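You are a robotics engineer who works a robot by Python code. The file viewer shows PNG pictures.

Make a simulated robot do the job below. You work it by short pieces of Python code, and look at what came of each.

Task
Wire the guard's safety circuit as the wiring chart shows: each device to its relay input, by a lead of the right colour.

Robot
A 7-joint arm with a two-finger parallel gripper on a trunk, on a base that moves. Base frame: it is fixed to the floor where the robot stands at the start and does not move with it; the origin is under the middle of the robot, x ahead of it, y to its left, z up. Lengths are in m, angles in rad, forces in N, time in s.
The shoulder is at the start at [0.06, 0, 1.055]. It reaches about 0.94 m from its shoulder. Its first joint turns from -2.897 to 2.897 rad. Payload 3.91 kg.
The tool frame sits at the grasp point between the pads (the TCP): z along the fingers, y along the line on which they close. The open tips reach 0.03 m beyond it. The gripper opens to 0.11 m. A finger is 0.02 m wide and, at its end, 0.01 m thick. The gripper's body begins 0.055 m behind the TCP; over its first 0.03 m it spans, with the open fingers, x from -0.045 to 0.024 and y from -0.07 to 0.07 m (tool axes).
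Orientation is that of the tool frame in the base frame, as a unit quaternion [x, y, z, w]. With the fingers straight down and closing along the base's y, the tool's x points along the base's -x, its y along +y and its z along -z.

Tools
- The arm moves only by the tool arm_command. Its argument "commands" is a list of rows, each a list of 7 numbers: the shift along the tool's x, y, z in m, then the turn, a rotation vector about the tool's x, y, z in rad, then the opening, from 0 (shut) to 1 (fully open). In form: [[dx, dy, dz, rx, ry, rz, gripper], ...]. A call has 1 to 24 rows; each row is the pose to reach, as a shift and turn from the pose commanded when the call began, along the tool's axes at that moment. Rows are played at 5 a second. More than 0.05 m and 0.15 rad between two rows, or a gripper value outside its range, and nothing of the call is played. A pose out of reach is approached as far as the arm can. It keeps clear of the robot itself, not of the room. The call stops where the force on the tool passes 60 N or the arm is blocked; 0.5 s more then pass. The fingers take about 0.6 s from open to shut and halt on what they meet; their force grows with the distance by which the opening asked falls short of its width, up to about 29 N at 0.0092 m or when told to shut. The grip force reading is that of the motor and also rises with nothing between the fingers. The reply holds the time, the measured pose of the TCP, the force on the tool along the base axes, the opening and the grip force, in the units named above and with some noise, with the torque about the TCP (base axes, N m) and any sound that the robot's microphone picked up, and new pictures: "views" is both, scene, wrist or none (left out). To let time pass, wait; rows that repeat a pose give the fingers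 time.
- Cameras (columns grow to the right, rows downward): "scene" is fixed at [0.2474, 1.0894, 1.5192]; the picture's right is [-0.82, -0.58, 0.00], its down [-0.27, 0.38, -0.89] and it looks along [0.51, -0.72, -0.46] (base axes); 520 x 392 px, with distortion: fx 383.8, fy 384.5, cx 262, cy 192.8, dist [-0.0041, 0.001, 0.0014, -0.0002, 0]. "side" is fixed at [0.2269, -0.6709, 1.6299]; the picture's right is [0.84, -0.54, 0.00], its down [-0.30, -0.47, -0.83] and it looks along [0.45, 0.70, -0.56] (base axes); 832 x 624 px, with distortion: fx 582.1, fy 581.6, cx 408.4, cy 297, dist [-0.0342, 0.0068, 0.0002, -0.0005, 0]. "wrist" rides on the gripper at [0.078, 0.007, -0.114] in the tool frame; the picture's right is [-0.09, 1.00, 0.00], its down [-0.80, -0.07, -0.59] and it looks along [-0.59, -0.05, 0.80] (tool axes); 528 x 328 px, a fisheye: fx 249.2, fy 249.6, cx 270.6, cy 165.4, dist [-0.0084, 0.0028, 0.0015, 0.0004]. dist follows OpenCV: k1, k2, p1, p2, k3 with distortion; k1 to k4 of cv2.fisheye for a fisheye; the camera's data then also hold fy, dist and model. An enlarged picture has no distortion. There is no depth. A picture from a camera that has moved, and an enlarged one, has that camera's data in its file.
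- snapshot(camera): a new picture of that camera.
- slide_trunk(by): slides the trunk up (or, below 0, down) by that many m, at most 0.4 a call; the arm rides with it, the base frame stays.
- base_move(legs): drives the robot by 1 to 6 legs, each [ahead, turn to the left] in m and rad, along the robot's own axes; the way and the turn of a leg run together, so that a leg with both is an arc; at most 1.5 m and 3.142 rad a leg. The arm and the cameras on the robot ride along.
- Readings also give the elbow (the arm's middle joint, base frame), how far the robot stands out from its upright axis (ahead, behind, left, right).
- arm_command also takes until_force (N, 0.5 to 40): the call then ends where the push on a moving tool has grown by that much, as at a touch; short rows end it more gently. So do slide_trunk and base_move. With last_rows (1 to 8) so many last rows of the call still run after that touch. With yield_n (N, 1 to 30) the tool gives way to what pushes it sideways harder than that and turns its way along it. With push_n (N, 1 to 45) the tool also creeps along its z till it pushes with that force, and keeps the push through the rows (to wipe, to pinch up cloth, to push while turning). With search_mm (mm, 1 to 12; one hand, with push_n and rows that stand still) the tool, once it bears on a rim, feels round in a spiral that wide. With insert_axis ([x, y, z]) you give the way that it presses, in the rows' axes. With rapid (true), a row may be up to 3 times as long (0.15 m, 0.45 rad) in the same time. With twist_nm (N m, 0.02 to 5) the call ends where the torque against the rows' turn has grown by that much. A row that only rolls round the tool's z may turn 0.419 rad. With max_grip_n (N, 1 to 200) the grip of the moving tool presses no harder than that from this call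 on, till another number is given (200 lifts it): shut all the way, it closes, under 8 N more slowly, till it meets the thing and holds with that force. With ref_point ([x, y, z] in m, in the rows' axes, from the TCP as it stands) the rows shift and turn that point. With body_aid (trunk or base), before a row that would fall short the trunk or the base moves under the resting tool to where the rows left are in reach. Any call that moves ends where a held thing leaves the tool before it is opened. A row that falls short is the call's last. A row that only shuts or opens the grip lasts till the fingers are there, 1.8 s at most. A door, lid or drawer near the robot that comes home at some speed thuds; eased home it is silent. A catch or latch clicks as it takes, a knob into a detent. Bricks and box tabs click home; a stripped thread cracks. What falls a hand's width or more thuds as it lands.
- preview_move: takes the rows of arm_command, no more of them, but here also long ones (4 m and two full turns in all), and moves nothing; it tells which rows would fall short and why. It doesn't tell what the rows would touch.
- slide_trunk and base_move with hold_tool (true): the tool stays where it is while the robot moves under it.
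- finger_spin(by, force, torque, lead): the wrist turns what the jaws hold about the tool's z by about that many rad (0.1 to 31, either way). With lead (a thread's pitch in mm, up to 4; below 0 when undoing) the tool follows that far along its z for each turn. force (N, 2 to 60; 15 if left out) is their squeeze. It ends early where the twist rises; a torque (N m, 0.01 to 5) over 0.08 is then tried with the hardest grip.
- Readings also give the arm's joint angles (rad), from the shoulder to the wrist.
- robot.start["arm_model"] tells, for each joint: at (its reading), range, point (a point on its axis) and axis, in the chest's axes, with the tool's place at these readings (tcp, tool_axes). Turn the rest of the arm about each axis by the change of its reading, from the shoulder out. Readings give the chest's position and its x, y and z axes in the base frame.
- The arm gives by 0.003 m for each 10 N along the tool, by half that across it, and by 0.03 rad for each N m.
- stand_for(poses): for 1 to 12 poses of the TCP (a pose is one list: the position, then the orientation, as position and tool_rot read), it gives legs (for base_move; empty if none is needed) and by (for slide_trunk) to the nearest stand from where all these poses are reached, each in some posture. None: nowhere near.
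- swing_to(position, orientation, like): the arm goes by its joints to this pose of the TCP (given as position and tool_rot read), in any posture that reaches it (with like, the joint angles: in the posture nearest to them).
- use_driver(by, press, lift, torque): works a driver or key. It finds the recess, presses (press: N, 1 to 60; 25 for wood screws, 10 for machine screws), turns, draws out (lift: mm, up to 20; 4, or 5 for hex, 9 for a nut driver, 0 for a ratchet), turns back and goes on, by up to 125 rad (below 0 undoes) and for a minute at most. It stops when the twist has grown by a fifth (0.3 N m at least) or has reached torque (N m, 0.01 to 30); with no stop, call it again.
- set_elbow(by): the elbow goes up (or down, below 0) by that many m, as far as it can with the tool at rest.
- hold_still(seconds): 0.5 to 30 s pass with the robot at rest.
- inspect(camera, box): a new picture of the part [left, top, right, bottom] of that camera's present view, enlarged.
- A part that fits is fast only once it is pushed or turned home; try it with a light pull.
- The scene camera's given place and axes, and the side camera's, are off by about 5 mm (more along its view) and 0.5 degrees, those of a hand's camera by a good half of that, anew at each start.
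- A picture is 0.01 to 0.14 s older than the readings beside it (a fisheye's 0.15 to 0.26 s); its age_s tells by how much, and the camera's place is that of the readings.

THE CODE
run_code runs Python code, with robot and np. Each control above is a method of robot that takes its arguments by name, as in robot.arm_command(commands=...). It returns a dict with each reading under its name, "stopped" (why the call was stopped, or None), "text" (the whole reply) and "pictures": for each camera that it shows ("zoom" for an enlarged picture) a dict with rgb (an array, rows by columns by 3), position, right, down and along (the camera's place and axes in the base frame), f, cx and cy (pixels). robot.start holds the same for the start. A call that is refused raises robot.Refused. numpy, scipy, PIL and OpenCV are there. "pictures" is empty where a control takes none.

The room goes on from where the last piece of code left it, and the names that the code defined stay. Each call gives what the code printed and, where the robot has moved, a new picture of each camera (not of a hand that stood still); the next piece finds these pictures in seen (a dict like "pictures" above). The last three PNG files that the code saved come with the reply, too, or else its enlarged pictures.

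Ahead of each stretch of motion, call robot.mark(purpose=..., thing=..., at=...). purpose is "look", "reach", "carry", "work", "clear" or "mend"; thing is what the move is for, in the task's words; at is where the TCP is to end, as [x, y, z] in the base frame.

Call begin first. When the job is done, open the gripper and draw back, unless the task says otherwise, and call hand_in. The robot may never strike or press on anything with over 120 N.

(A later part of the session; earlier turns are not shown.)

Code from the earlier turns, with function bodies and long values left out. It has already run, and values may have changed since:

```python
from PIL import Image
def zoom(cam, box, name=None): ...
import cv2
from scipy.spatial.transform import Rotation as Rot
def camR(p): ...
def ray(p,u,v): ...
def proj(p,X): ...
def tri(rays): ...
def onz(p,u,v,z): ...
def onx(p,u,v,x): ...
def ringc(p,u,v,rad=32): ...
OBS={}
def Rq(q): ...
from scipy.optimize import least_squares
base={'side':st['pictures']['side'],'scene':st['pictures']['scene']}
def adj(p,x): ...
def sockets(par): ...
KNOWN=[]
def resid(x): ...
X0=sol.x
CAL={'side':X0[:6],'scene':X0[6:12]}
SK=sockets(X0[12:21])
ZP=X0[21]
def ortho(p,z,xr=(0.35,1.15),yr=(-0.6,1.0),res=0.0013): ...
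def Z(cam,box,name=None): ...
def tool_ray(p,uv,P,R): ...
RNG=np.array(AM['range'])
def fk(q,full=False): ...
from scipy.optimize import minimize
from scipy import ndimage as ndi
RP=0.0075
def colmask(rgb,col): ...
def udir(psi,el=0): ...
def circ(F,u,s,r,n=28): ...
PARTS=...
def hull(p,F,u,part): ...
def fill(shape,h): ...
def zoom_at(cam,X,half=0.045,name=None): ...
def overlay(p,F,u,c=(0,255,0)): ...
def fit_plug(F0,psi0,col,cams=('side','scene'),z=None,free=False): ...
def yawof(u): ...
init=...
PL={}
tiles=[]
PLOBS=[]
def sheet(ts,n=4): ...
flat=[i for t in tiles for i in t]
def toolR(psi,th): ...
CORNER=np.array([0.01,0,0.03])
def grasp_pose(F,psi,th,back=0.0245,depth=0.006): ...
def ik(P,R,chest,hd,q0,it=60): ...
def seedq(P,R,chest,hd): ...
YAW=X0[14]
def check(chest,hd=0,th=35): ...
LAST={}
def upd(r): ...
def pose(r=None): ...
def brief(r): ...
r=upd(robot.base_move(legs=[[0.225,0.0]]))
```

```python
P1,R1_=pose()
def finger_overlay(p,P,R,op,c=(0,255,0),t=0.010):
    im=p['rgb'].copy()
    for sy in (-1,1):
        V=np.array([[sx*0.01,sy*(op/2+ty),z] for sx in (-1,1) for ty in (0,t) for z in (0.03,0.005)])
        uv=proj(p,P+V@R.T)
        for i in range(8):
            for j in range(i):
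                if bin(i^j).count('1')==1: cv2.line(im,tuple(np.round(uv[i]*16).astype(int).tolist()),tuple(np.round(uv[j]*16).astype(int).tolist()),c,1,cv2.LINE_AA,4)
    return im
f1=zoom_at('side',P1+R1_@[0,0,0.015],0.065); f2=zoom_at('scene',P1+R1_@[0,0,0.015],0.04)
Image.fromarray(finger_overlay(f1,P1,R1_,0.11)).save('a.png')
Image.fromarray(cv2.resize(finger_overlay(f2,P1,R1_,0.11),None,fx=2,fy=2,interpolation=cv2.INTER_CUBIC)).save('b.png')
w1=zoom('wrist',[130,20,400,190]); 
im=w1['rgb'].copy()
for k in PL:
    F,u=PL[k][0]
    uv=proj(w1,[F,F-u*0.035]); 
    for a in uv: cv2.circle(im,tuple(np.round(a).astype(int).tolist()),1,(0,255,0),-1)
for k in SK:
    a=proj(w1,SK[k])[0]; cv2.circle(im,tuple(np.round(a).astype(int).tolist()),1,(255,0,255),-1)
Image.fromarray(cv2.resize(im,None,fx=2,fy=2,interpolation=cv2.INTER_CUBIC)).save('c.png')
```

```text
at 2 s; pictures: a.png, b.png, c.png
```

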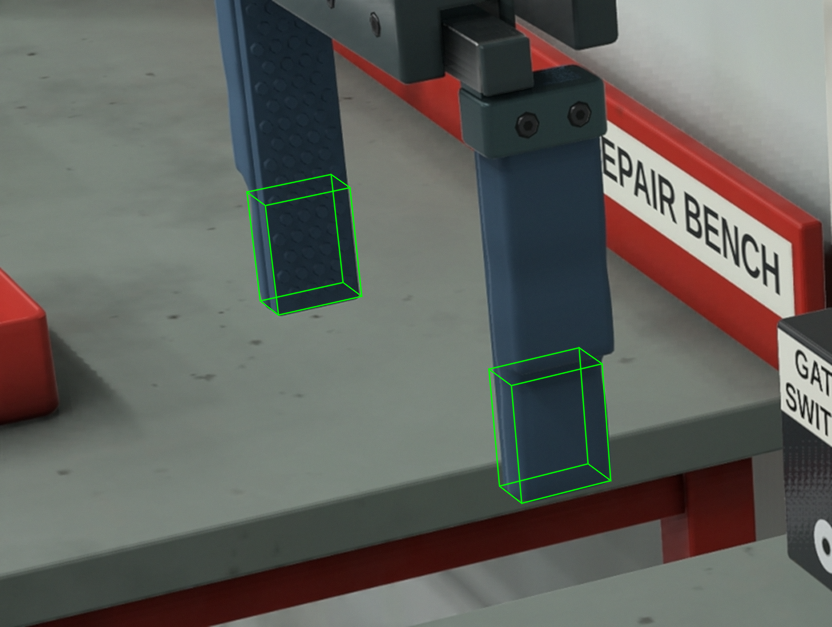

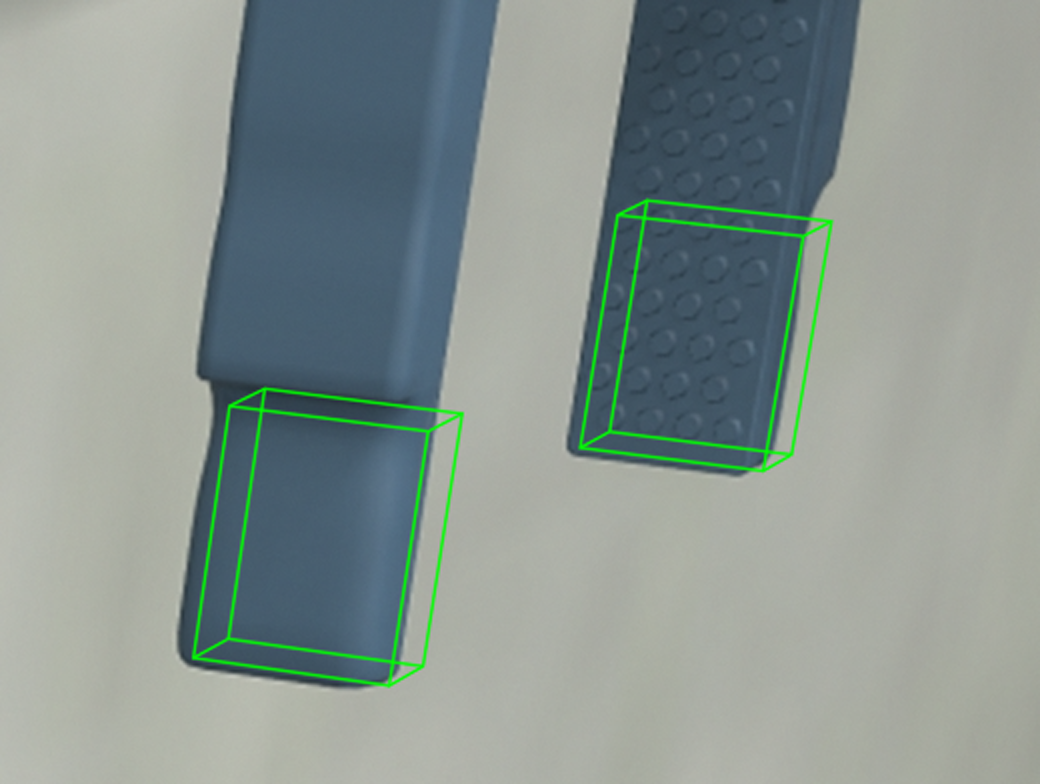

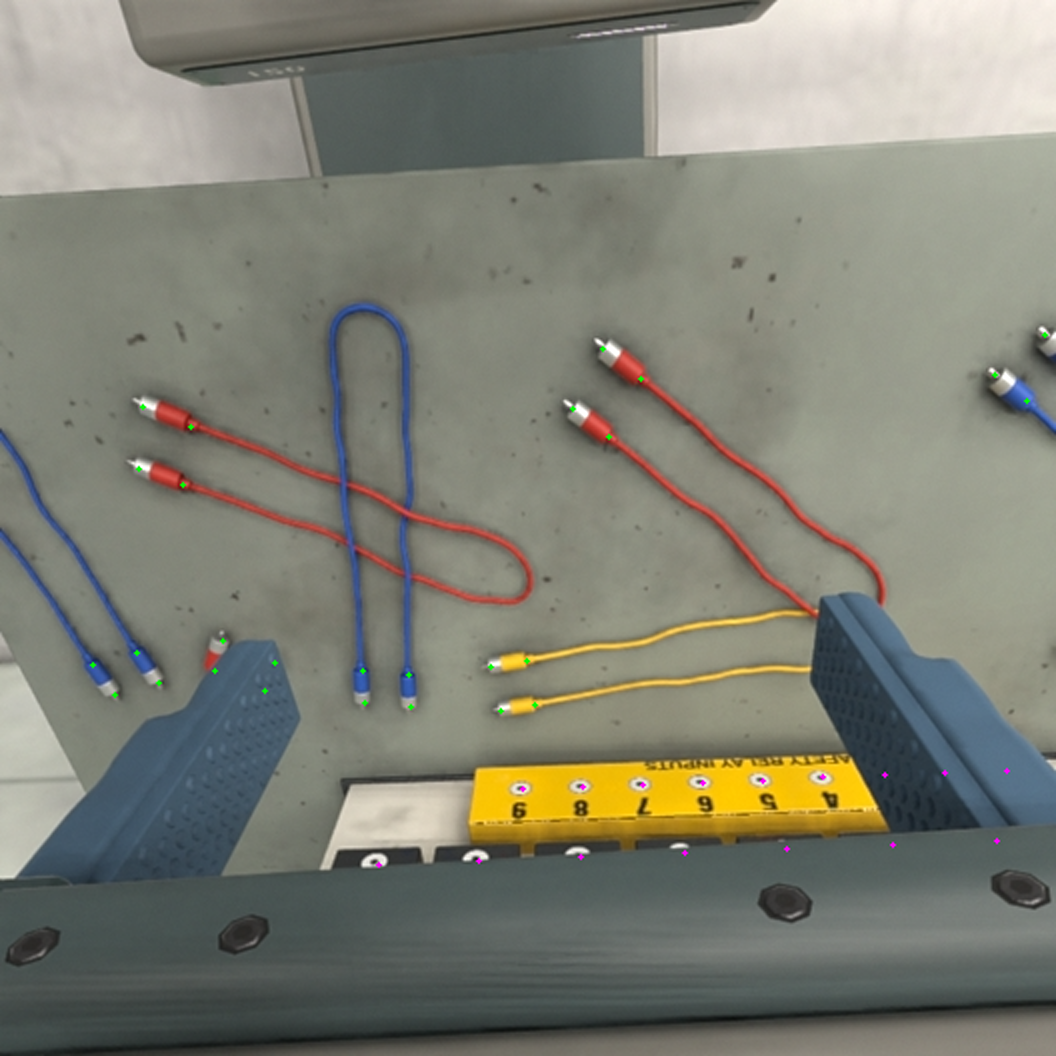

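```python
KNOWN=[(c,p,uv,X,s*1.5) for c,p,uv,X,s in KNOWN]
for sy in (-1,1):
    X=P1+R1_@[0,sy*0.06,0.025]
    KNOWN.append(('side',f1['raw'],proj(f1,X)[0]+[0,0],X,2.0))
    KNOWN.append(('scene',f2['raw'],proj(f2,X)[0]+[-10,2],X,2.5))
PAIRS={}
for k,c,p,uv in PLOBS: PAIRS.setdefault(k,{})[c]=(p,uv)
EXTRA=[]
def resid(x):
    C={'side':x[0:6],'scene':x[6:12]}; S=sockets(x[12:21]); zp=x[21]; r=[]
    for c in C: r+=list(C[c][:3]/0.005)+list(C[c][3:]/0.007)
    for k in OBS:
        for c,p,uv in OBS[k]: r+=list((proj(adj(p,C[c]),S[k])[0]-uv)/0.5)
    for c,p,uv,X,s in KNOWN: r+=list((proj(adj(p,C[c]),X)[0]-uv)/s)
    for k,d in PAIRS.items():
        Xa=onz(adj(d['side'][0],C['side']),*d['side'][1],zp); Xb=onz(adj(d['scene'][0],C['scene']),*d['scene'][1],zp)
        r+=list((Xa-Xb)[:2]/0.0004)
    r+=[(x[17]-0.086)/0.0002,(x[18]-0.056)/0.0002]
    for f in EXTRA: r+=list(f(x))
    return np.array(r)
def recal():
    global X0,SK,ZP,YAW
    sol=least_squares(resid,X0,x_scale=0.01); X0=sol.x
    CAL['side']=X0[:6]; CAL['scene']=X0[6:12]; SK=sockets(X0[12:21]); ZP=X0[21]; YAW=X0[14]
    print('cost',round(sol.cost,1),X0[:6],X0[6:12],'\n',X0[12:],'\n sd',np.sqrt(np.diag(np.linalg.inv(sol.jac.T@sol.jac)))[12:])
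recal()
from scipy.interpolate import BSpline
D=np.radians
def RR(psi,th,ph=0): return Rot.from_euler('z',psi).as_matrix()@Rot.from_euler('x',ph).as_matrix()@toolR(0,th)
def angles(R,near=0.0):
    y=R[:,1]; ph=np.arcsin(y[2]); psi=np.arctan2(-y[0],y[1]); psi=near+(psi-near+np.pi)%(2*np.pi)-np.pi
    M=(Rot.from_euler('z',psi).as_matrix()@Rot.from_euler('x',ph).as_matrix()).T@R
    return psi,np.arctan2(M[0,2],-M[2,2]),ph
# a state is [corner x,y,z, psi, tilt, lean, opening in m]
def tcp(s): R=RR(*s[3:6]); return np.array(s[:3])-R@CORNER,R
def state(r=None,near=None,g=None):
    P,R=pose(r); a=angles(R,CUR[3] if near is None else near); return np.r_[P+R@CORNER,a,CUR[6] if g is None else g]
CUR=np.r_[np.zeros(6),0.11]; CUR=state()
def path(ctrl,vl=0.044,vr=0.135,acc=0.3,v0=0.15,v1=0.1):
    c=np.array(ctrl,float); k=min(3,len(c)-1); n=len(c)
    t=np.r_[np.zeros(k),np.linspace(0,1,n-k+1),np.ones(k)]
    S=BSpline(t,c,k)(np.linspace(0,1,300)); T=[tcp(s) for s in S]
    ds=np.array([max(np.linalg.norm(T[i+1][0]-T[i][0])/vl,np.linalg.norm(Rot.from_matrix(T[i][1].T@T[i+1][1]).as_rotvec())/vr,abs(S[i+1,6]-S[i,6])/0.03,1e-6) for i in range(len(S)-1)])
    s=np.r_[0,np.cumsum(ds)]; sm=(s[1:]+s[:-1])/2
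    v=np.minimum(1,np.minimum(np.sqrt(v0**2+2*acc*sm),np.sqrt(v1**2+2*acc*(s[-1]-sm))))
    tt=np.r_[0,np.cumsum(ds/v)]; N=max(1,int(np.ceil(tt[-1])))
    ti=np.linspace(0,tt[-1],N+1)[1:]
    return np.array([np.interp(ti,tt,S[:,j]) for j in range(7)]).T
def rows_of(states,s0=None):
    P0,R0=tcp(CUR if s0 is None else s0); out=[]
    for s in states:
        P,R=tcp(s); out.append([float(v) for v in np.r_[R0.T@(P-P0),Rot.from_matrix(R0.T@R).as_rotvec(),np.clip(s[6]/0.11,0,1)]])
    return out
def play(states,**kw):
    global CUR
    r=upd(robot.arm_command(commands=rows_of(states),**kw))
    if r['stopped'] or any(k in kw for k in ('push_n','yield_n')): CUR=state(near=states[-1][3],g=states[-1][6])
    else: CUR=np.array(states[-1],float)
    return r
def pv(states):
    print(len(states),'rows:',robot.preview_move(commands=rows_of(states[-24:]))['text'])
def tcpl(s): return [round(float(v),4) for v in tcp(s)[0]]
def lat(psi): return np.array([-np.sin(psi),np.cos(psi),0])
UP=np.array([0,0,1.])
def get_plug(F0,psi0,col,cams=('side','scene'),name='c.png'):
    out,ims,ps=fit_plug(F0,psi0,col,cams)
    for (F,u),c in zip(out,cams): print(c,F,round(yawof(u),1))
    if name: Image.fromarray(np.hstack(ims)).save(name)
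    F=np.mean([o[0] for o in out],0); u=np.mean([o[1] for o in out],0)
    return F,np.arctan2(u[1],u[0])
F,psi=get_plug(PL['Y3a'][0][0],D(-84.5),'Y')
Fb,psib=get_plug(PL['Y3b'][0][0],D(-84.5),'Y',name=None)
print(SK['R9'], (Fb-F)@lat(psi))
G=np.r_[F-udir(psi)*0.0245-UP*0.006,psi,D(40),0,0.038]
H=G.copy(); H[:3]+=UP*0.032-lat(psi)*0.015; H[5]=D(4)
c1=CUR.copy(); c1[:3]+=[0.06,0,-0.10]; c1[3]=D(-20); c1[4]=D(8); c1[6]=0.09
c2=H.copy(); c2[:3]+=[-0.035,0,0.12]
pth=path([CUR,c1,c2,H]); pv(pth); print(H)
```

```text
cost 13.3 [ 0.0029 -0.004  -0.0001  0.0029  0.0016 -0.0027] [ 0.0044 -0.0068 -0.0006 -0.0029 -0.007   0.0079] 
 [ 0.9172  0.2418 -0.0389  0.9691  0.8739  0.0861  0.056   0.0001 -0.      0.8061] 
 sd [0.0008 0.0011 0.0023 0.0006 0.0007 0.0001 0.0001 0.0001 0.0001 0.0008]
side [ 0.861  -0.001   0.8061] -84.7
scene [ 0.8609 -0.0004  0.8061] -84.5
side [ 0.8128 -0.0039  0.8061] -84.8
scene [ 0.8127 -0.0033  0.8061] -84.6
[0.9085 0.0178 0.8739] -0.04820937217878215
17 rows: every row is in reach
[ 0.8437  0.0223  0.8321 -1.4764  0.6981  0.0698  0.038 ]
at 2 s; pictures: scene, wrist, side, c.png
```

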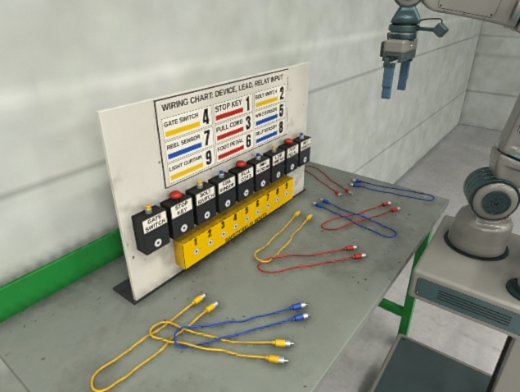

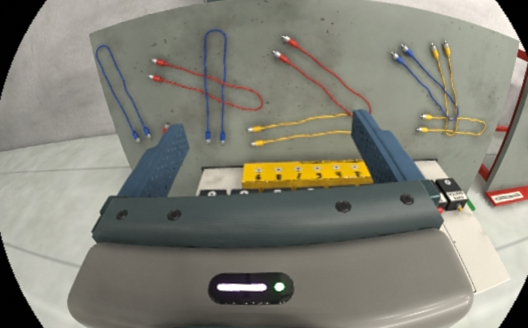

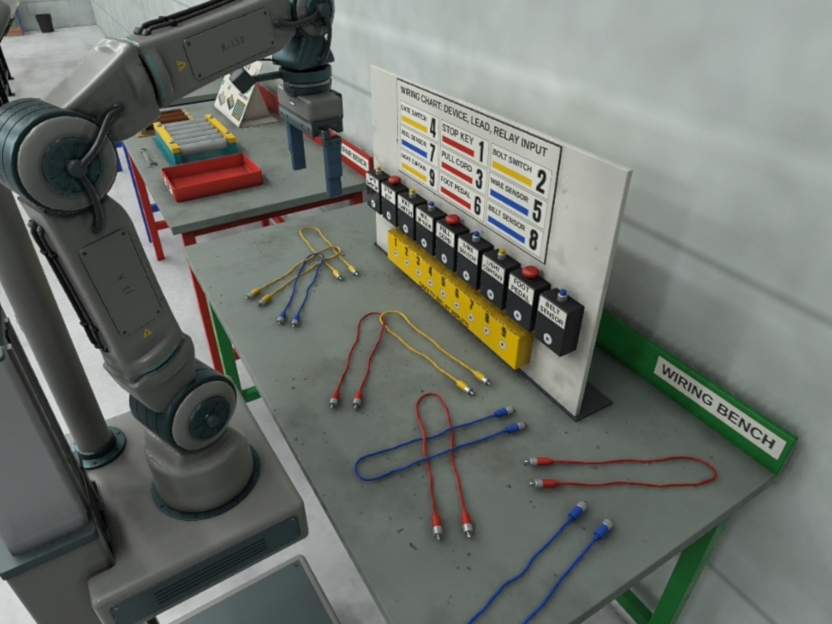

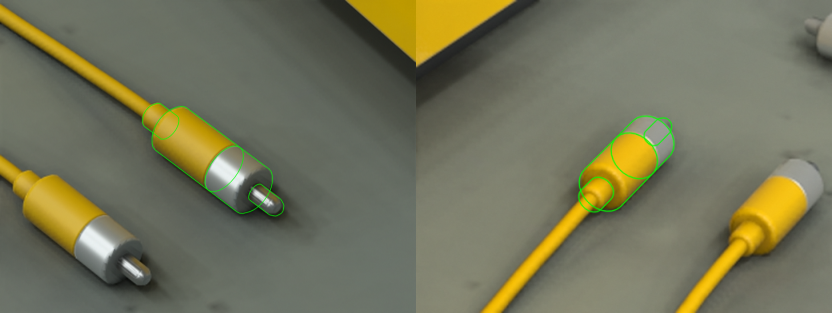

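```python
def body_pts(op):
    B={}
    def box(x,y,z): return np.array([[a,b,c] for a in x for b in y for c in z])
    B['tips']=box((-.01,.01),(-op/2-.01,op/2+.01),(0.005,0.03))
    B['fing']=box((-.014,.014),(-op/2-.016,op/2+.016),(-0.055,0.0))
    B['rail']=box((-.024,.024),(-.059,.059),(-.055,-.10))
    B['bulge']=box((-.045,-.024),(-.02,.02),(-.058,-.097))
    B['cam']=box((.065,.112),(-.012,.026),(-.10,-.15))
    t=np.linspace(0,2*np.pi,16,endpoint=False)
    B['wrist']=np.vstack([np.c_[r*np.cos(t),r*np.sin(t),np.full(16,z)] for r,z in ((.045,-.11),(.065,-.17),(.07,-.205),(.05,-.255))])
    return B
def clear(states):
    n=udir(YAW); t=lat(YAW); c=SK['R5']; best={}; tab=(9,'')
    for i,s in enumerate(states):
        P,R=tcp(s)
        for k,V in body_pts(s[6]).items():
            W=P+V@R.T; d=-(W-c)@n; l=(W-c)@t
            d=np.where((W[:,2]>1.075)|(np.abs(l)>0.39),d+0.042,d); d=np.where((np.abs(l)>0.43)|(W[:,2]>1.36),9,d)
            if d.min()<best.get(k,(9,))[0]: best[k]=(round(float(d.min()),3),i)
            h=W[:,2].min()-(ZP-RP)
            if k!='tips' and h<tab[0]: tab=(round(float(h),3),k,i)
    print('panel',best,'table',tab)
clear(pth)
robot.mark(purpose='reach',thing='yellow lead, first plug (for relay input 9)',at=tcpl(G))
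r=play(pth); brief(r); print(state()-CUR)
P,R=pose()
f1=zoom_at('side',G[:3]+UP*0.025,0.05); f2=zoom_at('scene',G[:3]+UP*0.025,0.05)
Image.fromarray(finger_overlay(f1,P,R,r['opening'])).save('a.png')
Image.fromarray(cv2.resize(finger_overlay(f2,P,R,r['opening']),None,fx=1.6,fy=1.6,interpolation=cv2.INTER_CUBIC)).save('b.png')
```

```text
panel {'tips': (0.035, 16), 'fing': (0.033, 16), 'rail': (0.016, 16), 'bulge': (0.054, 16), 'cam': (0.06, 16), 'wrist': (0.028, 16)} table (0.051, 'fing', 16)
{'stopped': None, 'time_s': 5.7, 'position': [0.8391, 0.0339, 0.8615], 'contact_force': [0.3, 0.0, 0.0], 'ft_torque': [-0.04, 0.01, -0.02], 'opening': 0.0377, 'grasp_force': 0.1, 'joint angles': [-0.379, 0.862, -0.108, 1.637, -0.805, 0.929, 2.393]}
joints allow a turn about the tool's z of: [1.92, -5.585]
[-0.0014  0.0002  0.0001 -0.0006  0.002   0.0014  0.    ]
at 6 s; pictures: scene, wrist, side, a.png, b.png
```

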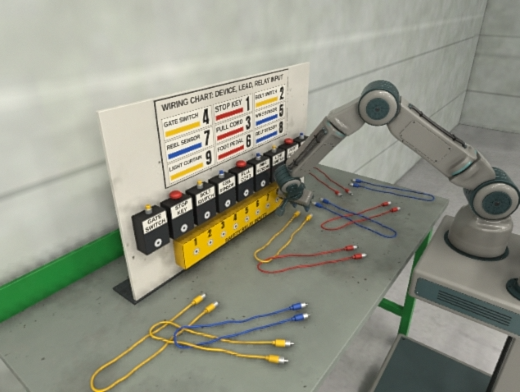

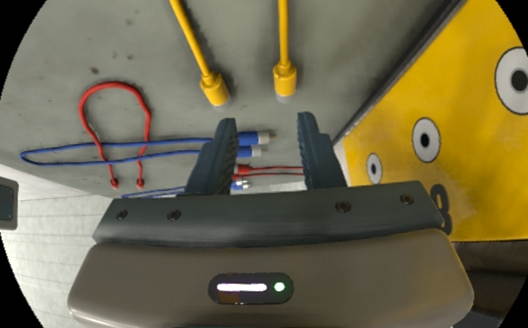

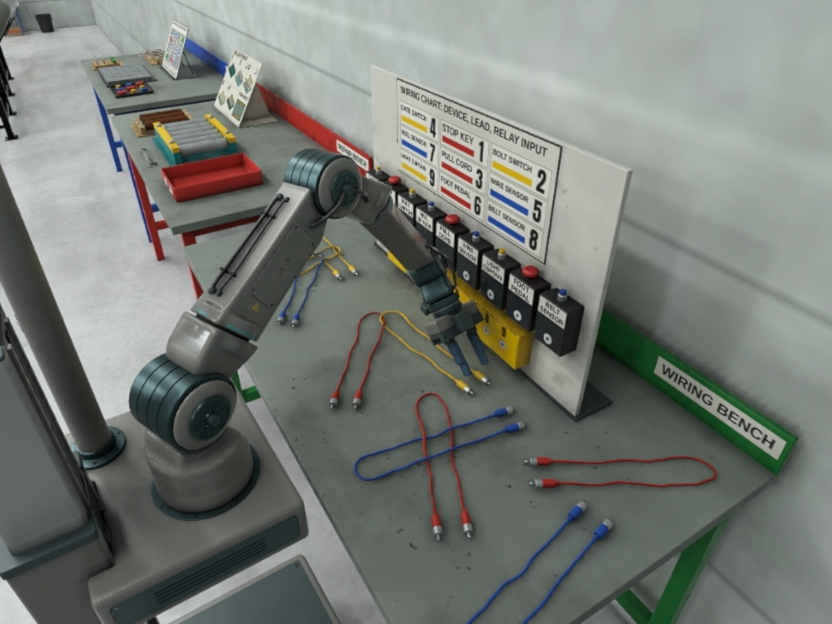

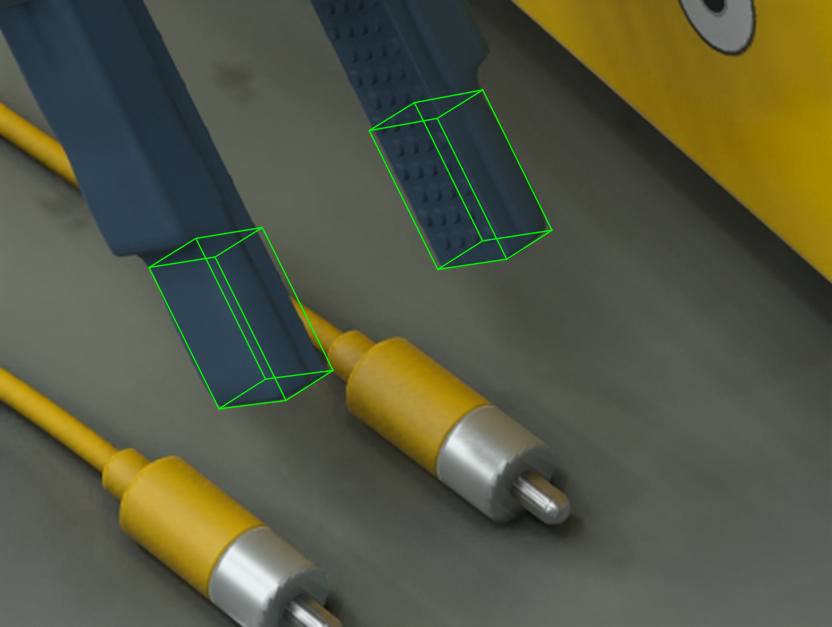

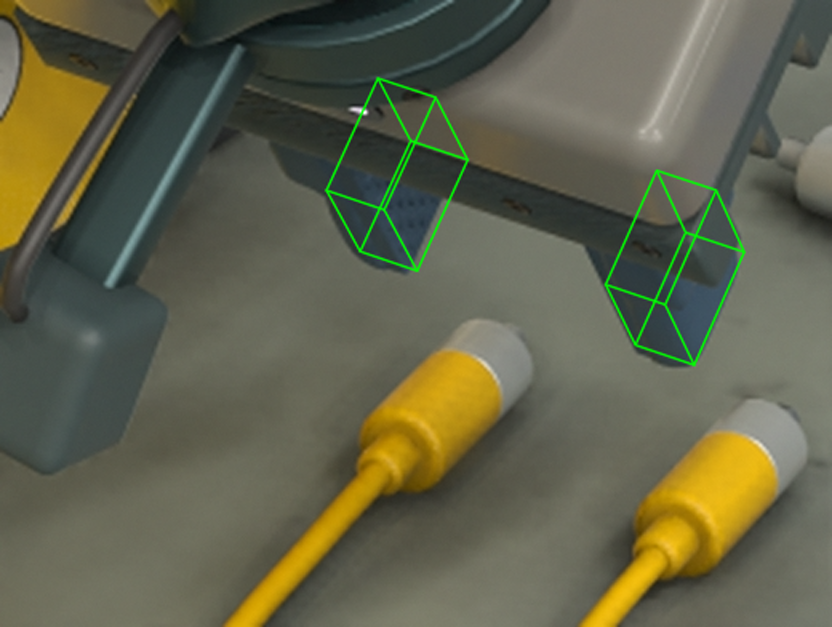

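```python
for sy in (-1,1):
    X=P+R@[0,sy*0.024,0.025]
    KNOWN.append(('side',f1['raw'],proj(f1,X)[0]+[0,0],X,3.0))
    KNOWN.append(('scene',f2['raw'],proj(f2,X)[0]+[-2,2],X,2.0))
recal()
F,psi=get_plug(F,psi,'Y',name=None)
CUR=state()
G=np.r_[F-udir(psi)*0.0245-UP*0.006,psi,D(40),0,0.038]
A=G.copy(); A[:3]+=-lat(psi)*0.0098+UP*0.0012; A[5]=D(2)
m=A.copy(); m[2]+=0.022; m[5]=D(3)
pth=path([CUR,m,A],vl=0.008,acc=1); clear(pth)
r=play(pth,until_force=4); brief(r); print(state()-A)
if not r['stopped']:
    B=G.copy(); B[:3]+=-lat(psi)*0.011; B[6]=0
    b1=(A+B)/2; b1[6]=0.024; b2=B.copy(); b2[6]=0.012
    r=play([b1,b2,B]); brief(r); print(state()-B)
P,R=pose()
f1=zoom_at('side',G[:3]+UP*0.012,0.035); 
Image.fromarray(finger_overlay(f1,P,R,r['opening'])).save('a.png')
zoom('wrist',[200,70,340,190],'b.png');
```

```text
cost 13.6 [ 0.0026 -0.0034 -0.0003  0.0029  0.0016 -0.0035] [ 0.0054 -0.0075 -0.0008 -0.0029 -0.0069  0.0071] 
 [ 0.917   0.2412 -0.0396  0.9694  0.8743  0.086   0.056   0.0001 -0.      0.8065] 
 sd [0.0004 0.0004 0.0016 0.0003 0.0003 0.0001 0.0001 0.0001 0.0001 0.0003]
side [ 0.8605 -0.0014  0.8065] -84.9
scene [ 0.8606 -0.0007  0.8065] -84.4
panel {'tips': (0.029, 4), 'fing': (0.027, 4), 'rail': (0.008, 3), 'bulge': (0.045, 4), 'cam': (0.053, 4), 'wrist': (0.016, 4)} table (0.022, 'fing', 4)
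{'stopped': None, 'time_s': 7.4, 'position': [0.8464, 0.032, 0.8306], 'contact_force': [0.2, 0.0, -1.0], 'ft_torque': [0.02, 0.01, -0.02], 'opening': 0.0377, 'grasp_force': 0.2, 'joint angles': [-0.365, 0.944, -0.103, 1.573, -0.789, 0.93, 2.368]}
joints allow a turn about the tool's z of: [1.92, -5.585]
[-0.     -0.0019 -0.0005  0.0008 -0.0001  0.0001  0.    ]
{'stopped': None, 'time_s': 8.7, 'position': [0.8466, 0.0323, 0.8303], 'contact_force': [-0.9, -0.1, 3.3], 'ft_torque': [-0.09, -0.03, -0.01], 'opening': 0.0135, 'grasp_force': 28.1, 'joint angles': [-0.349, 0.955, -0.086, 1.545, -0.766, 0.967, 2.318]}
joints allow a turn about the tool's z of: [1.92, -5.585]
[ 0.0002 -0.0015  0.0003  0.0029 -0.0052 -0.0046  0.    ]
at 9 s; pictures: scene, wrist, side, a.png, b.png
```

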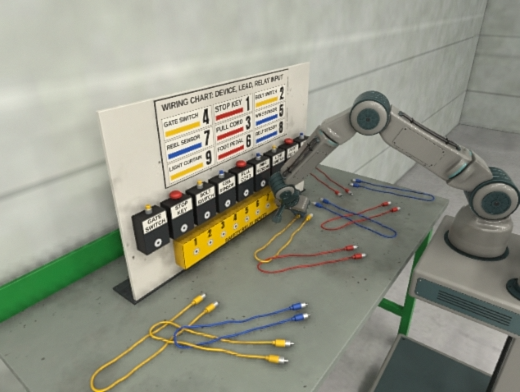

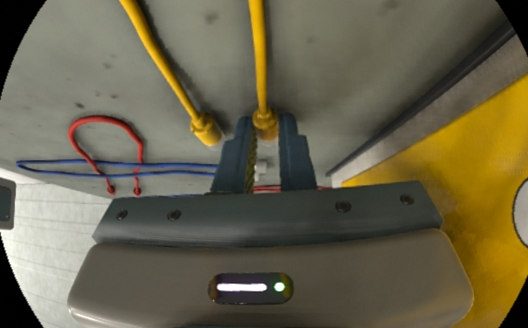

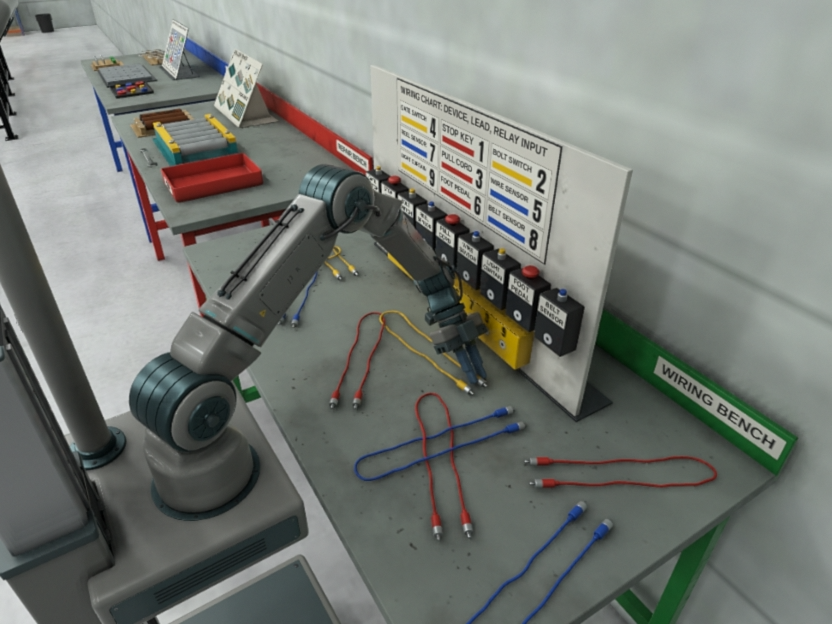

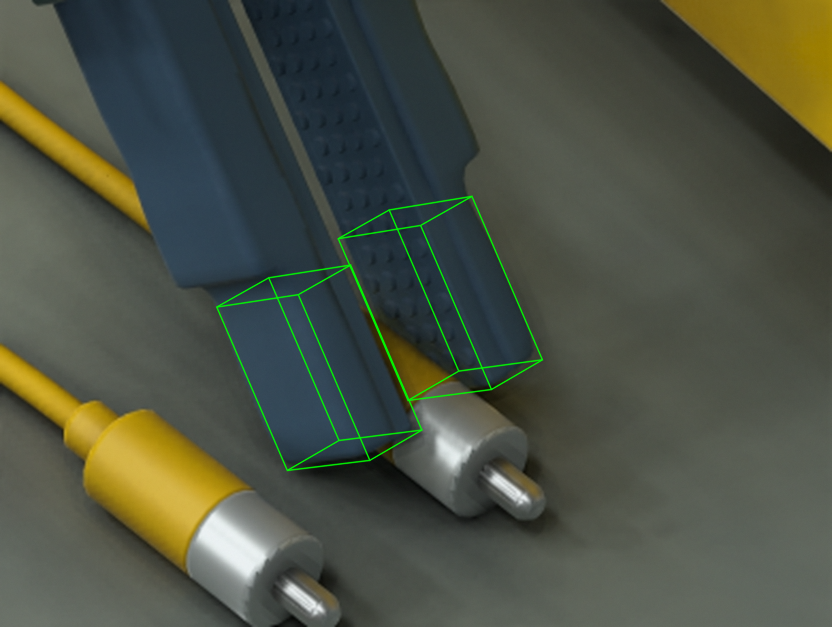

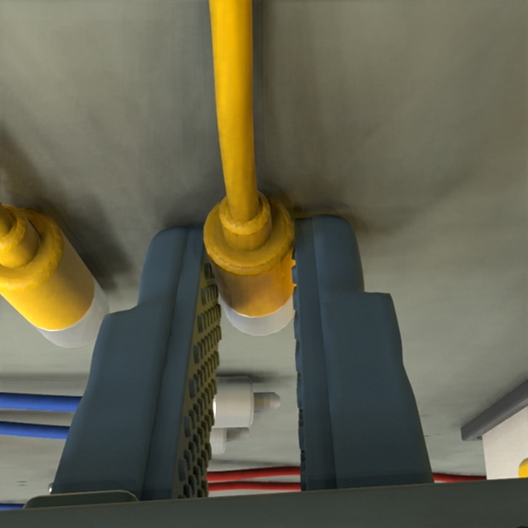

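```python
def sock_state(k,gap,th,back=0.0245,depth=0.006):
    # gap: from the pin's tip to the socket face
    return np.r_[SK[k]-udir(YAW)*(gap+0.010+back)-UP*depth,YAW,th,0,0]
Sm=state(); print(Sm, (F-Sm[:3])@udir(psi), ZP-Sm[2])
T=sock_state('R9',0.007,D(40),back=0.0232,depth=ZP-Sm[2])
c1=CUR.copy(); c1[:3]+=[-0.012,0,0.04]; c1[3]+=D(8)
c2=T.copy(); c2[:3]+=-udir(YAW)*0.045+UP*0.004; c2[3]-=D(8)
pth=path([CUR,c1,c2,T]); clear(pth); pv(pth)
robot.mark(purpose='carry',thing='yellow lead, first plug to relay input 9',at=tcpl(T))
r=play(pth); brief(r); print(state()-T)
def hand_plug(back=0.0245,depth=0.006,pitch=0.0):
    s=state(); P,R=pose(); B=R@toolR(0,TH).T
    return s[:3]+B@np.array([back,0,depth]), B@udir(0,pitch)
TH=D(40)
Fh,uh=hand_plug(0.0232,ZP-Sm[2])
ps=[zoom_at(c,SK['R9']-udir(YAW)*0.014,0.022) for c in ('side','scene')]
Image.fromarray(overlay(ps[0],Fh,uh)).save('a.png')
Image.fromarray(cv2.resize(overlay(ps[1],Fh,uh),None,fx=1.6,fy=1.6,interpolation=cv2.INTER_CUBIC)).save('b.png')
zoom('wrist',[215,75,325,175],'c.png');
```

```text
[ 0.8476  0.0209  0.8008 -1.4747  0.693  -0.0046  0.    ] 0.023023280600749978 0.0056528623994284155
panel {'tips': (0.025, 13), 'fing': (0.041, 13), 'rail': (0.01, 0), 'bulge': (0.046, 0), 'cam': (0.059, 0), 'wrist': (0.018, 0)} table (0.029, 'fing', 0)
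14 rows: every row is in reach
{'stopped': None, 'time_s': 12.0, 'position': [0.8576, 0.0177, 0.898], 'contact_force': [0.1, 0.4, -0.7], 'ft_torque': [-0.01, 0.0, -0.01], 'opening': 0.0135, 'grasp_force': 28.2, 'joint angles': [0.127, 0.606, 0.215, 2.065, -2.543, 0.262, 2.546]}
joints allow a turn about the tool's z of: [2.094, -5.934]
[ 0.0011 -0.0017 -0.0001  0.0036 -0.0066  0.0002  0.    ]
at 12 s; pictures: scene, wrist, side, a.png, b.png, c.png
```

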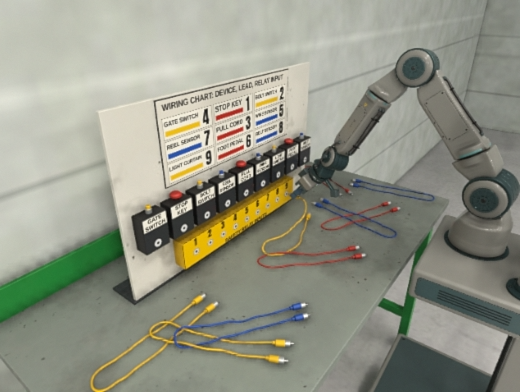

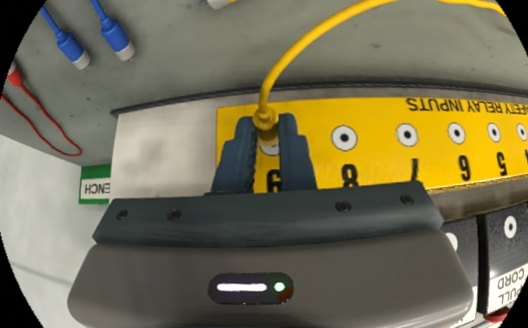

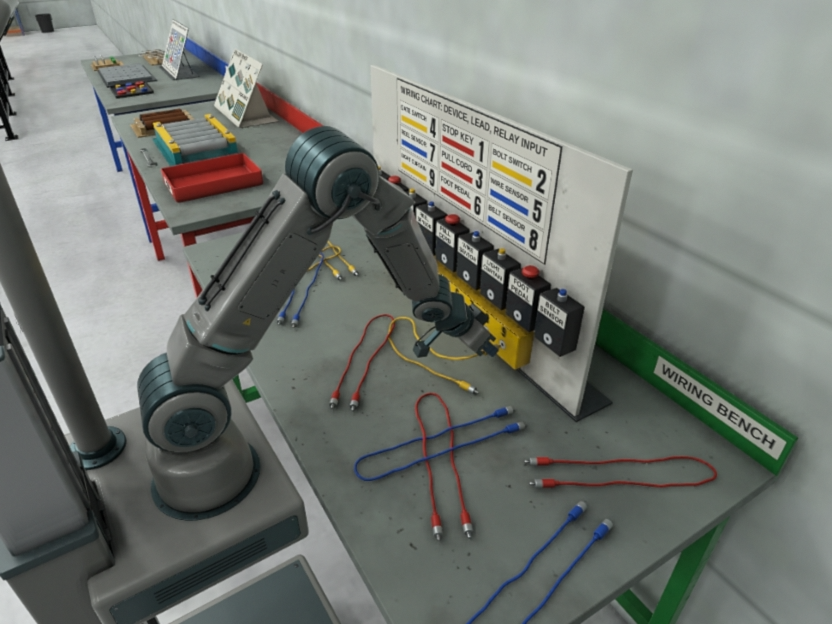

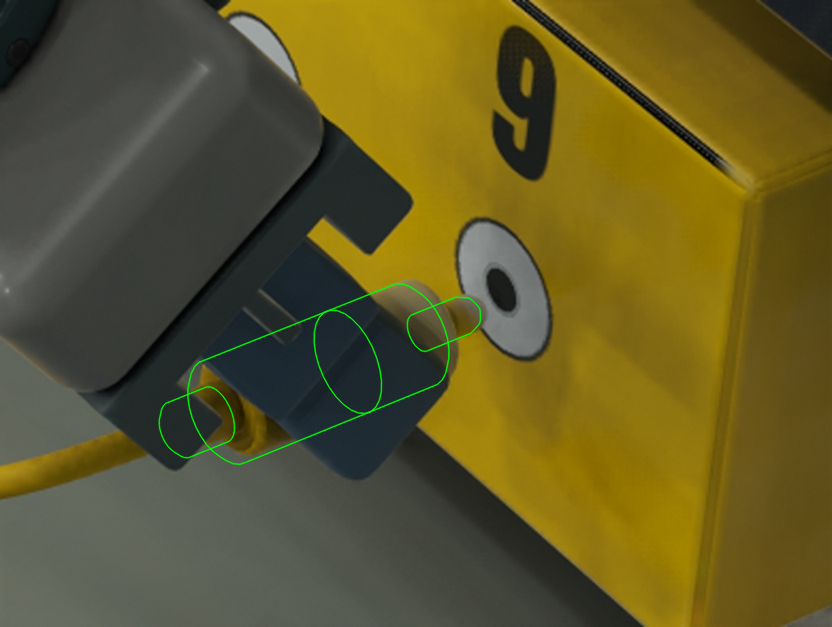

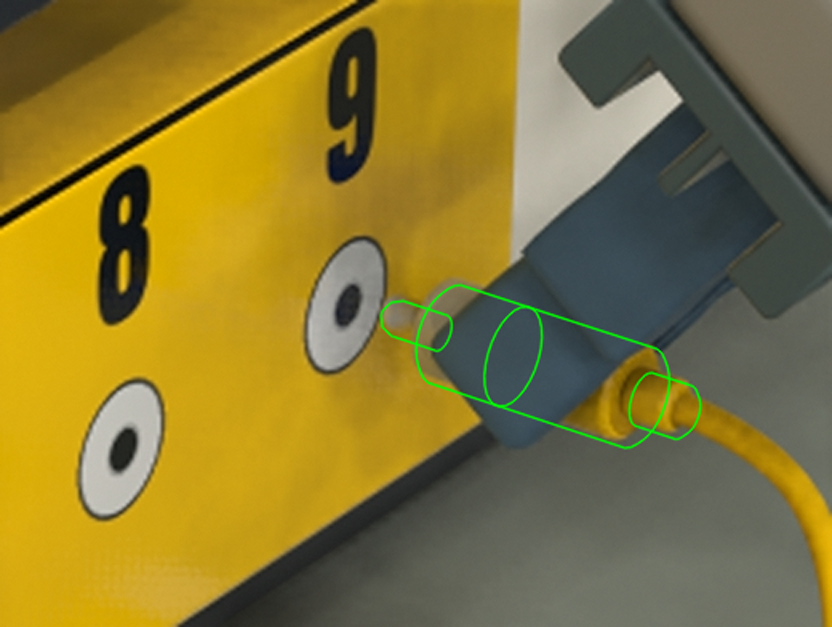

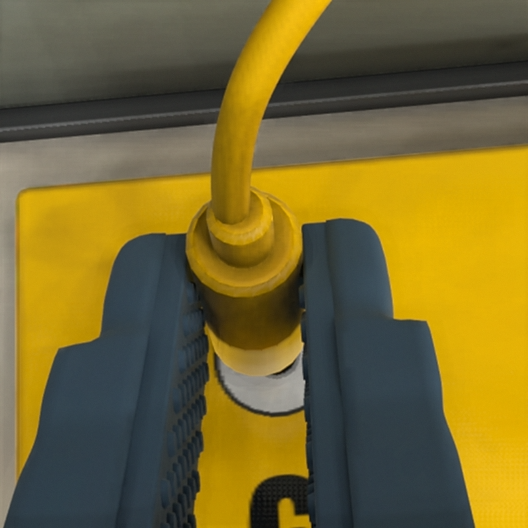

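```python
def rel(k,F):  # along (positive = inside), left, up
    d=F-SK[k]; return np.round(np.array([d@udir(YAW),d@lat(YAW),d[2]])*1000,2)
back,depth=0.0242,0.0059
Fh,uh=hand_plug(back,depth); print(rel('R9',Fh+uh*0.01))
CUR=state()
def ins_state(k,gap): 
    s=sock_state(k,gap,TH,back,depth); return s
robot.mark(purpose='work',thing='yellow lead, push plug into relay input 9',at=tcpl(ins_state('R9',-0.010)))
seq=[ins_state('R9',g) for g in (0.003,0.0,-0.003,-0.006,-0.009,-0.012)]
r=play(seq,until_force=6); brief(r)
Fh,uh=hand_plug(back,depth); print(rel('R9',Fh+uh*0.01))
def look(k,c=None):
    Fh,uh=hand_plug(back,depth)
    ps=[zoom_at(c,SK[k]-udir(YAW)*0.014,0.022) for c in ('side','scene')]
    a=cv2.resize(overlay(ps[0],Fh,uh),(624,470),interpolation=cv2.INTER_AREA); b=cv2.resize(overlay(ps[1],Fh,uh),(624,470),interpolation=cv2.INTER_CUBIC)
    a2=cv2.resize(ps[0]['rgb'],(624,470),interpolation=cv2.INTER_AREA); b2=cv2.resize(ps[1]['rgb'],(624,470),interpolation=cv2.INTER_CUBIC)
    Image.fromarray(np.vstack([np.hstack([a,b]),np.hstack([a2,b2])])).save('a.png')
    return ps
ps=look('R9')
```

```text
[-4.83 -1.57 -0.12]
{'stopped': "stopped in row 6: the force on the tool changed by as much as was asked; the commanded pose now lies on the row's line, as far along as the tool got", 'time_s': 13.7, 'position': [0.8683, 0.0195, 0.8969], 'contact_force': [1.8, 1.1, -0.9], 'ft_torque': [0.03, -0.03, 0.03], 'opening': 0.0135, 'grasp_force': 27.6, 'joint angles': [0.171, 0.632, 0.276, 2.035, -2.438, 0.284, 2.429]}
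joints allow a turn about the tool's z of: [2.094, -5.934] | stopped in row 6: the force on the tool changed by as much as was asked; the commanded pose now lies on the row's line, as far along as the tool got
[ 6.04  0.52 -0.73]
at 14 s; pictures: scene, wrist, side, a.png
```

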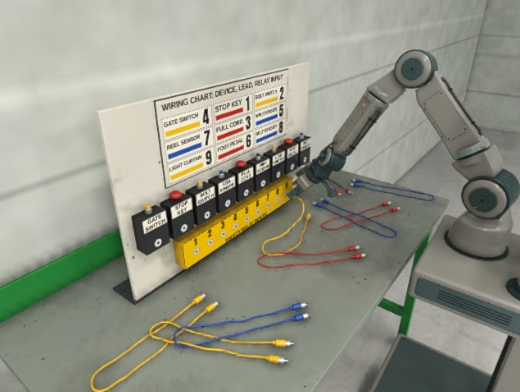

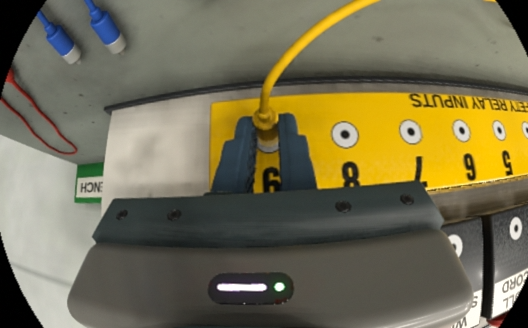

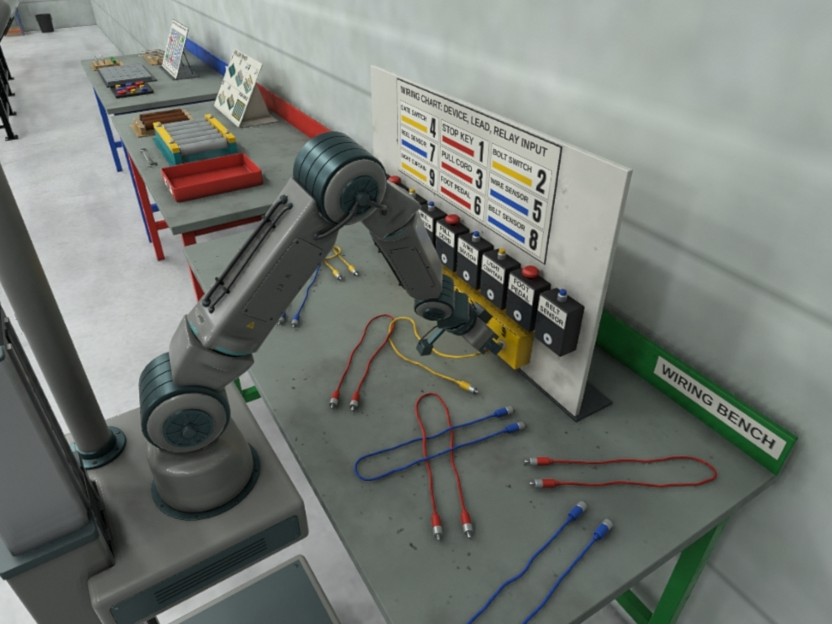

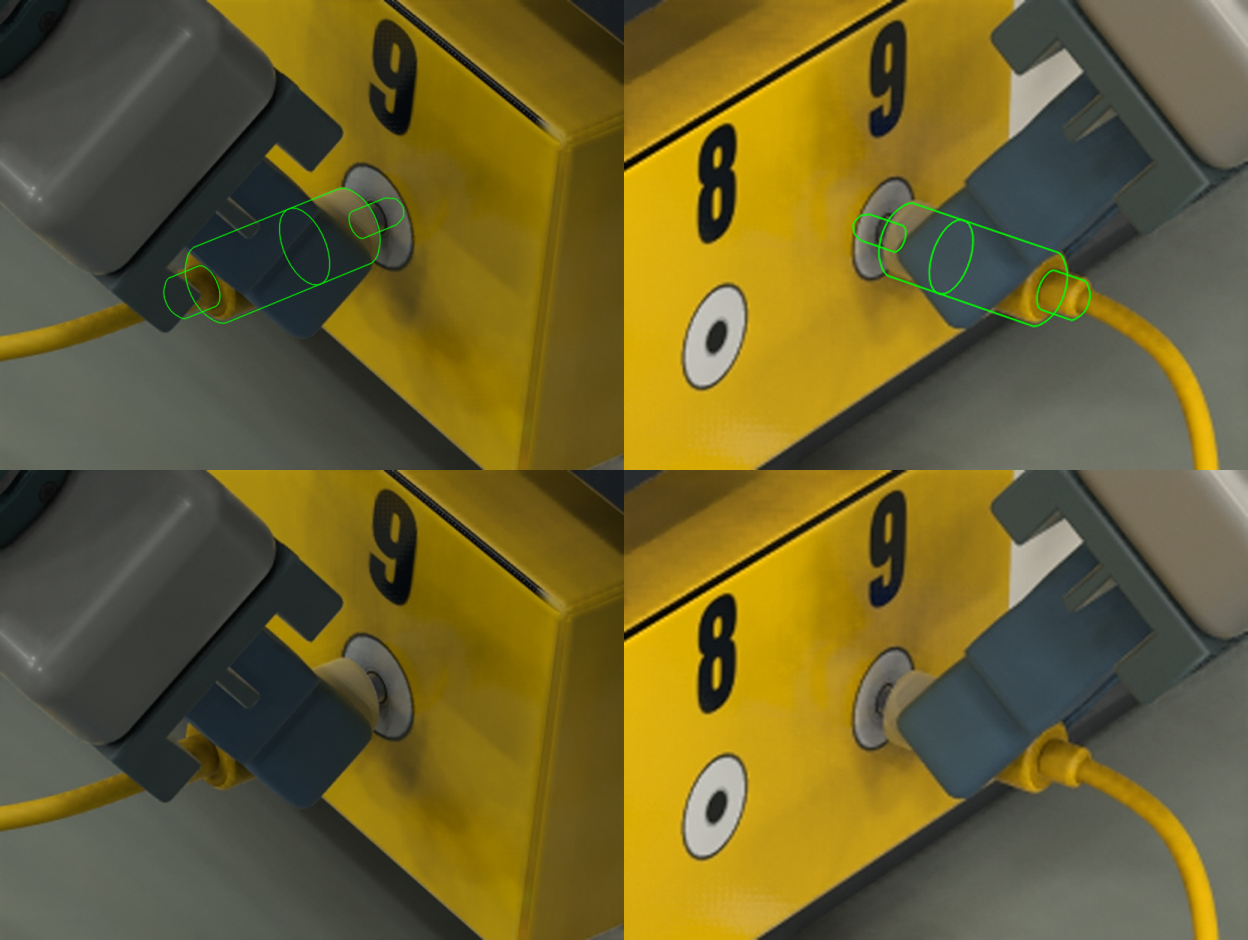

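```python
def along(s,d): t=np.array(s,float); t[:3]+=udir(YAW)*d; return t
s0=CUR.copy()
r=play([along(s0,d) for d in (0.002,0.004,0.006,0.008,0.010)],until_force=18); brief(r)
Fh,uh=hand_plug(back,depth); print(rel('R9',Fh+uh*0.01))
ps=look('R9')
```

```text
{'stopped': None, 'time_s': 15.0, 'position': [0.8732, 0.0193, 0.8968], 'contact_force': [-11.1, 0.5, 0.1], 'ft_torque': [-0.01, 0.24, 0.02], 'opening': 0.0135, 'grasp_force': 28.1, 'joint angles': [0.14, 0.637, 0.239, 2.007, -2.398, 0.251, 2.4]}
joints allow a turn about the tool's z of: [2.094, -5.934] | heard: snap
[10.69  0.37 -1.33]
at 15 s; pictures: scene, wrist, side, a.png
```

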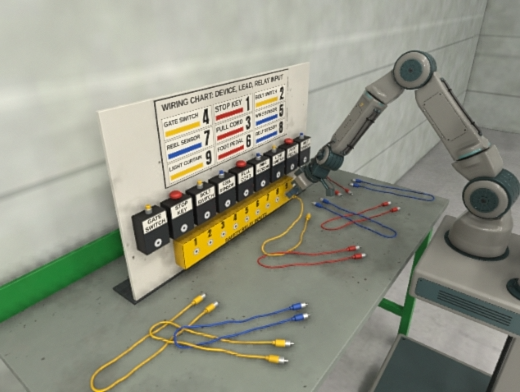

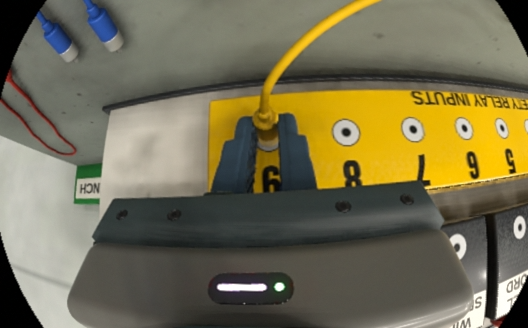

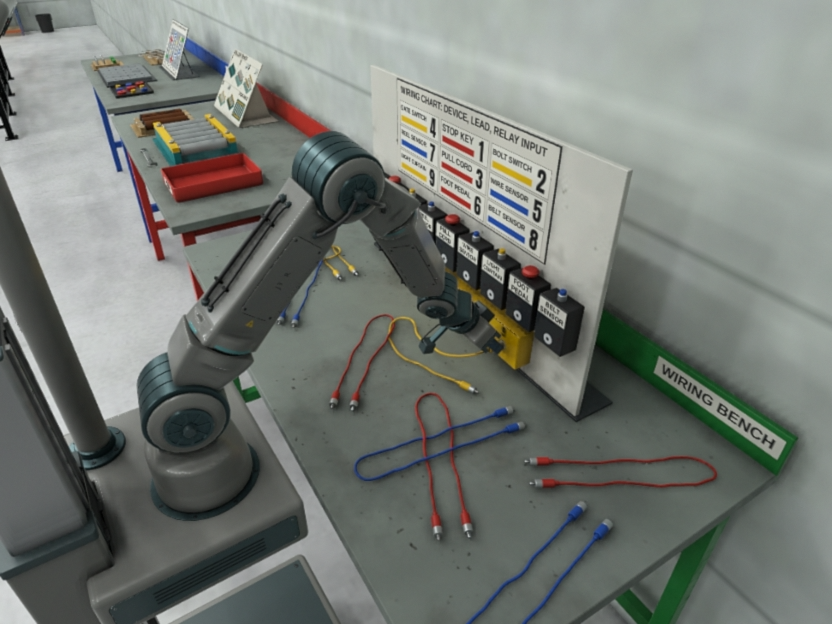

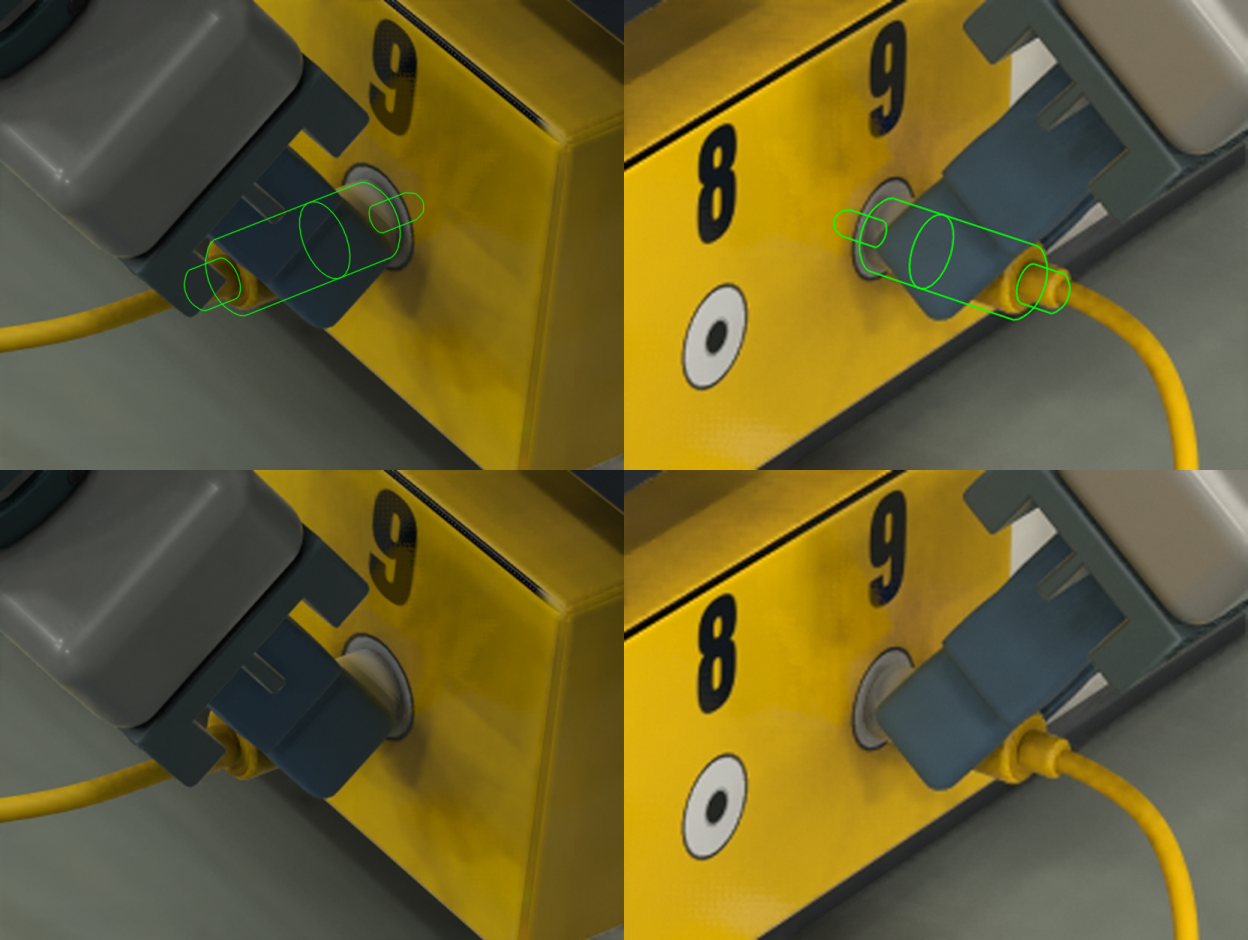

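```python
robot.mark(purpose='work',thing='yellow lead, light pull on the plug in relay input 9',at=tcpl(ins_state('R9',-0.010)))
s0=CUR.copy()
r=play([along(s0,d) for d in (-0.003,-0.006)]); brief(r)
Fh,uh=hand_plug(back,depth); print(rel('R9',Fh+uh*0.01), state()-CUR)
ps=look('R9')
```

```text
{'stopped': None, 'time_s': 15.7, 'position': [0.873, 0.0193, 0.8964], 'contact_force': [2.4, 0.4, 0.1], 'ft_torque': [0.03, -0.01, -0.02], 'opening': 0.0134, 'grasp_force': 28.1, 'joint angles': [0.159, 0.637, 0.264, 2.019, -2.417, 0.272, 2.41]}
joints allow a turn about the tool's z of: [2.094, -5.934]
[10.7   0.43 -1.32] [ 0.0006 -0.0001 -0.0005 -0.0007 -0.0018 -0.0019  0.    ]
at 16 s; pictures: scene, wrist, side, a.png
```

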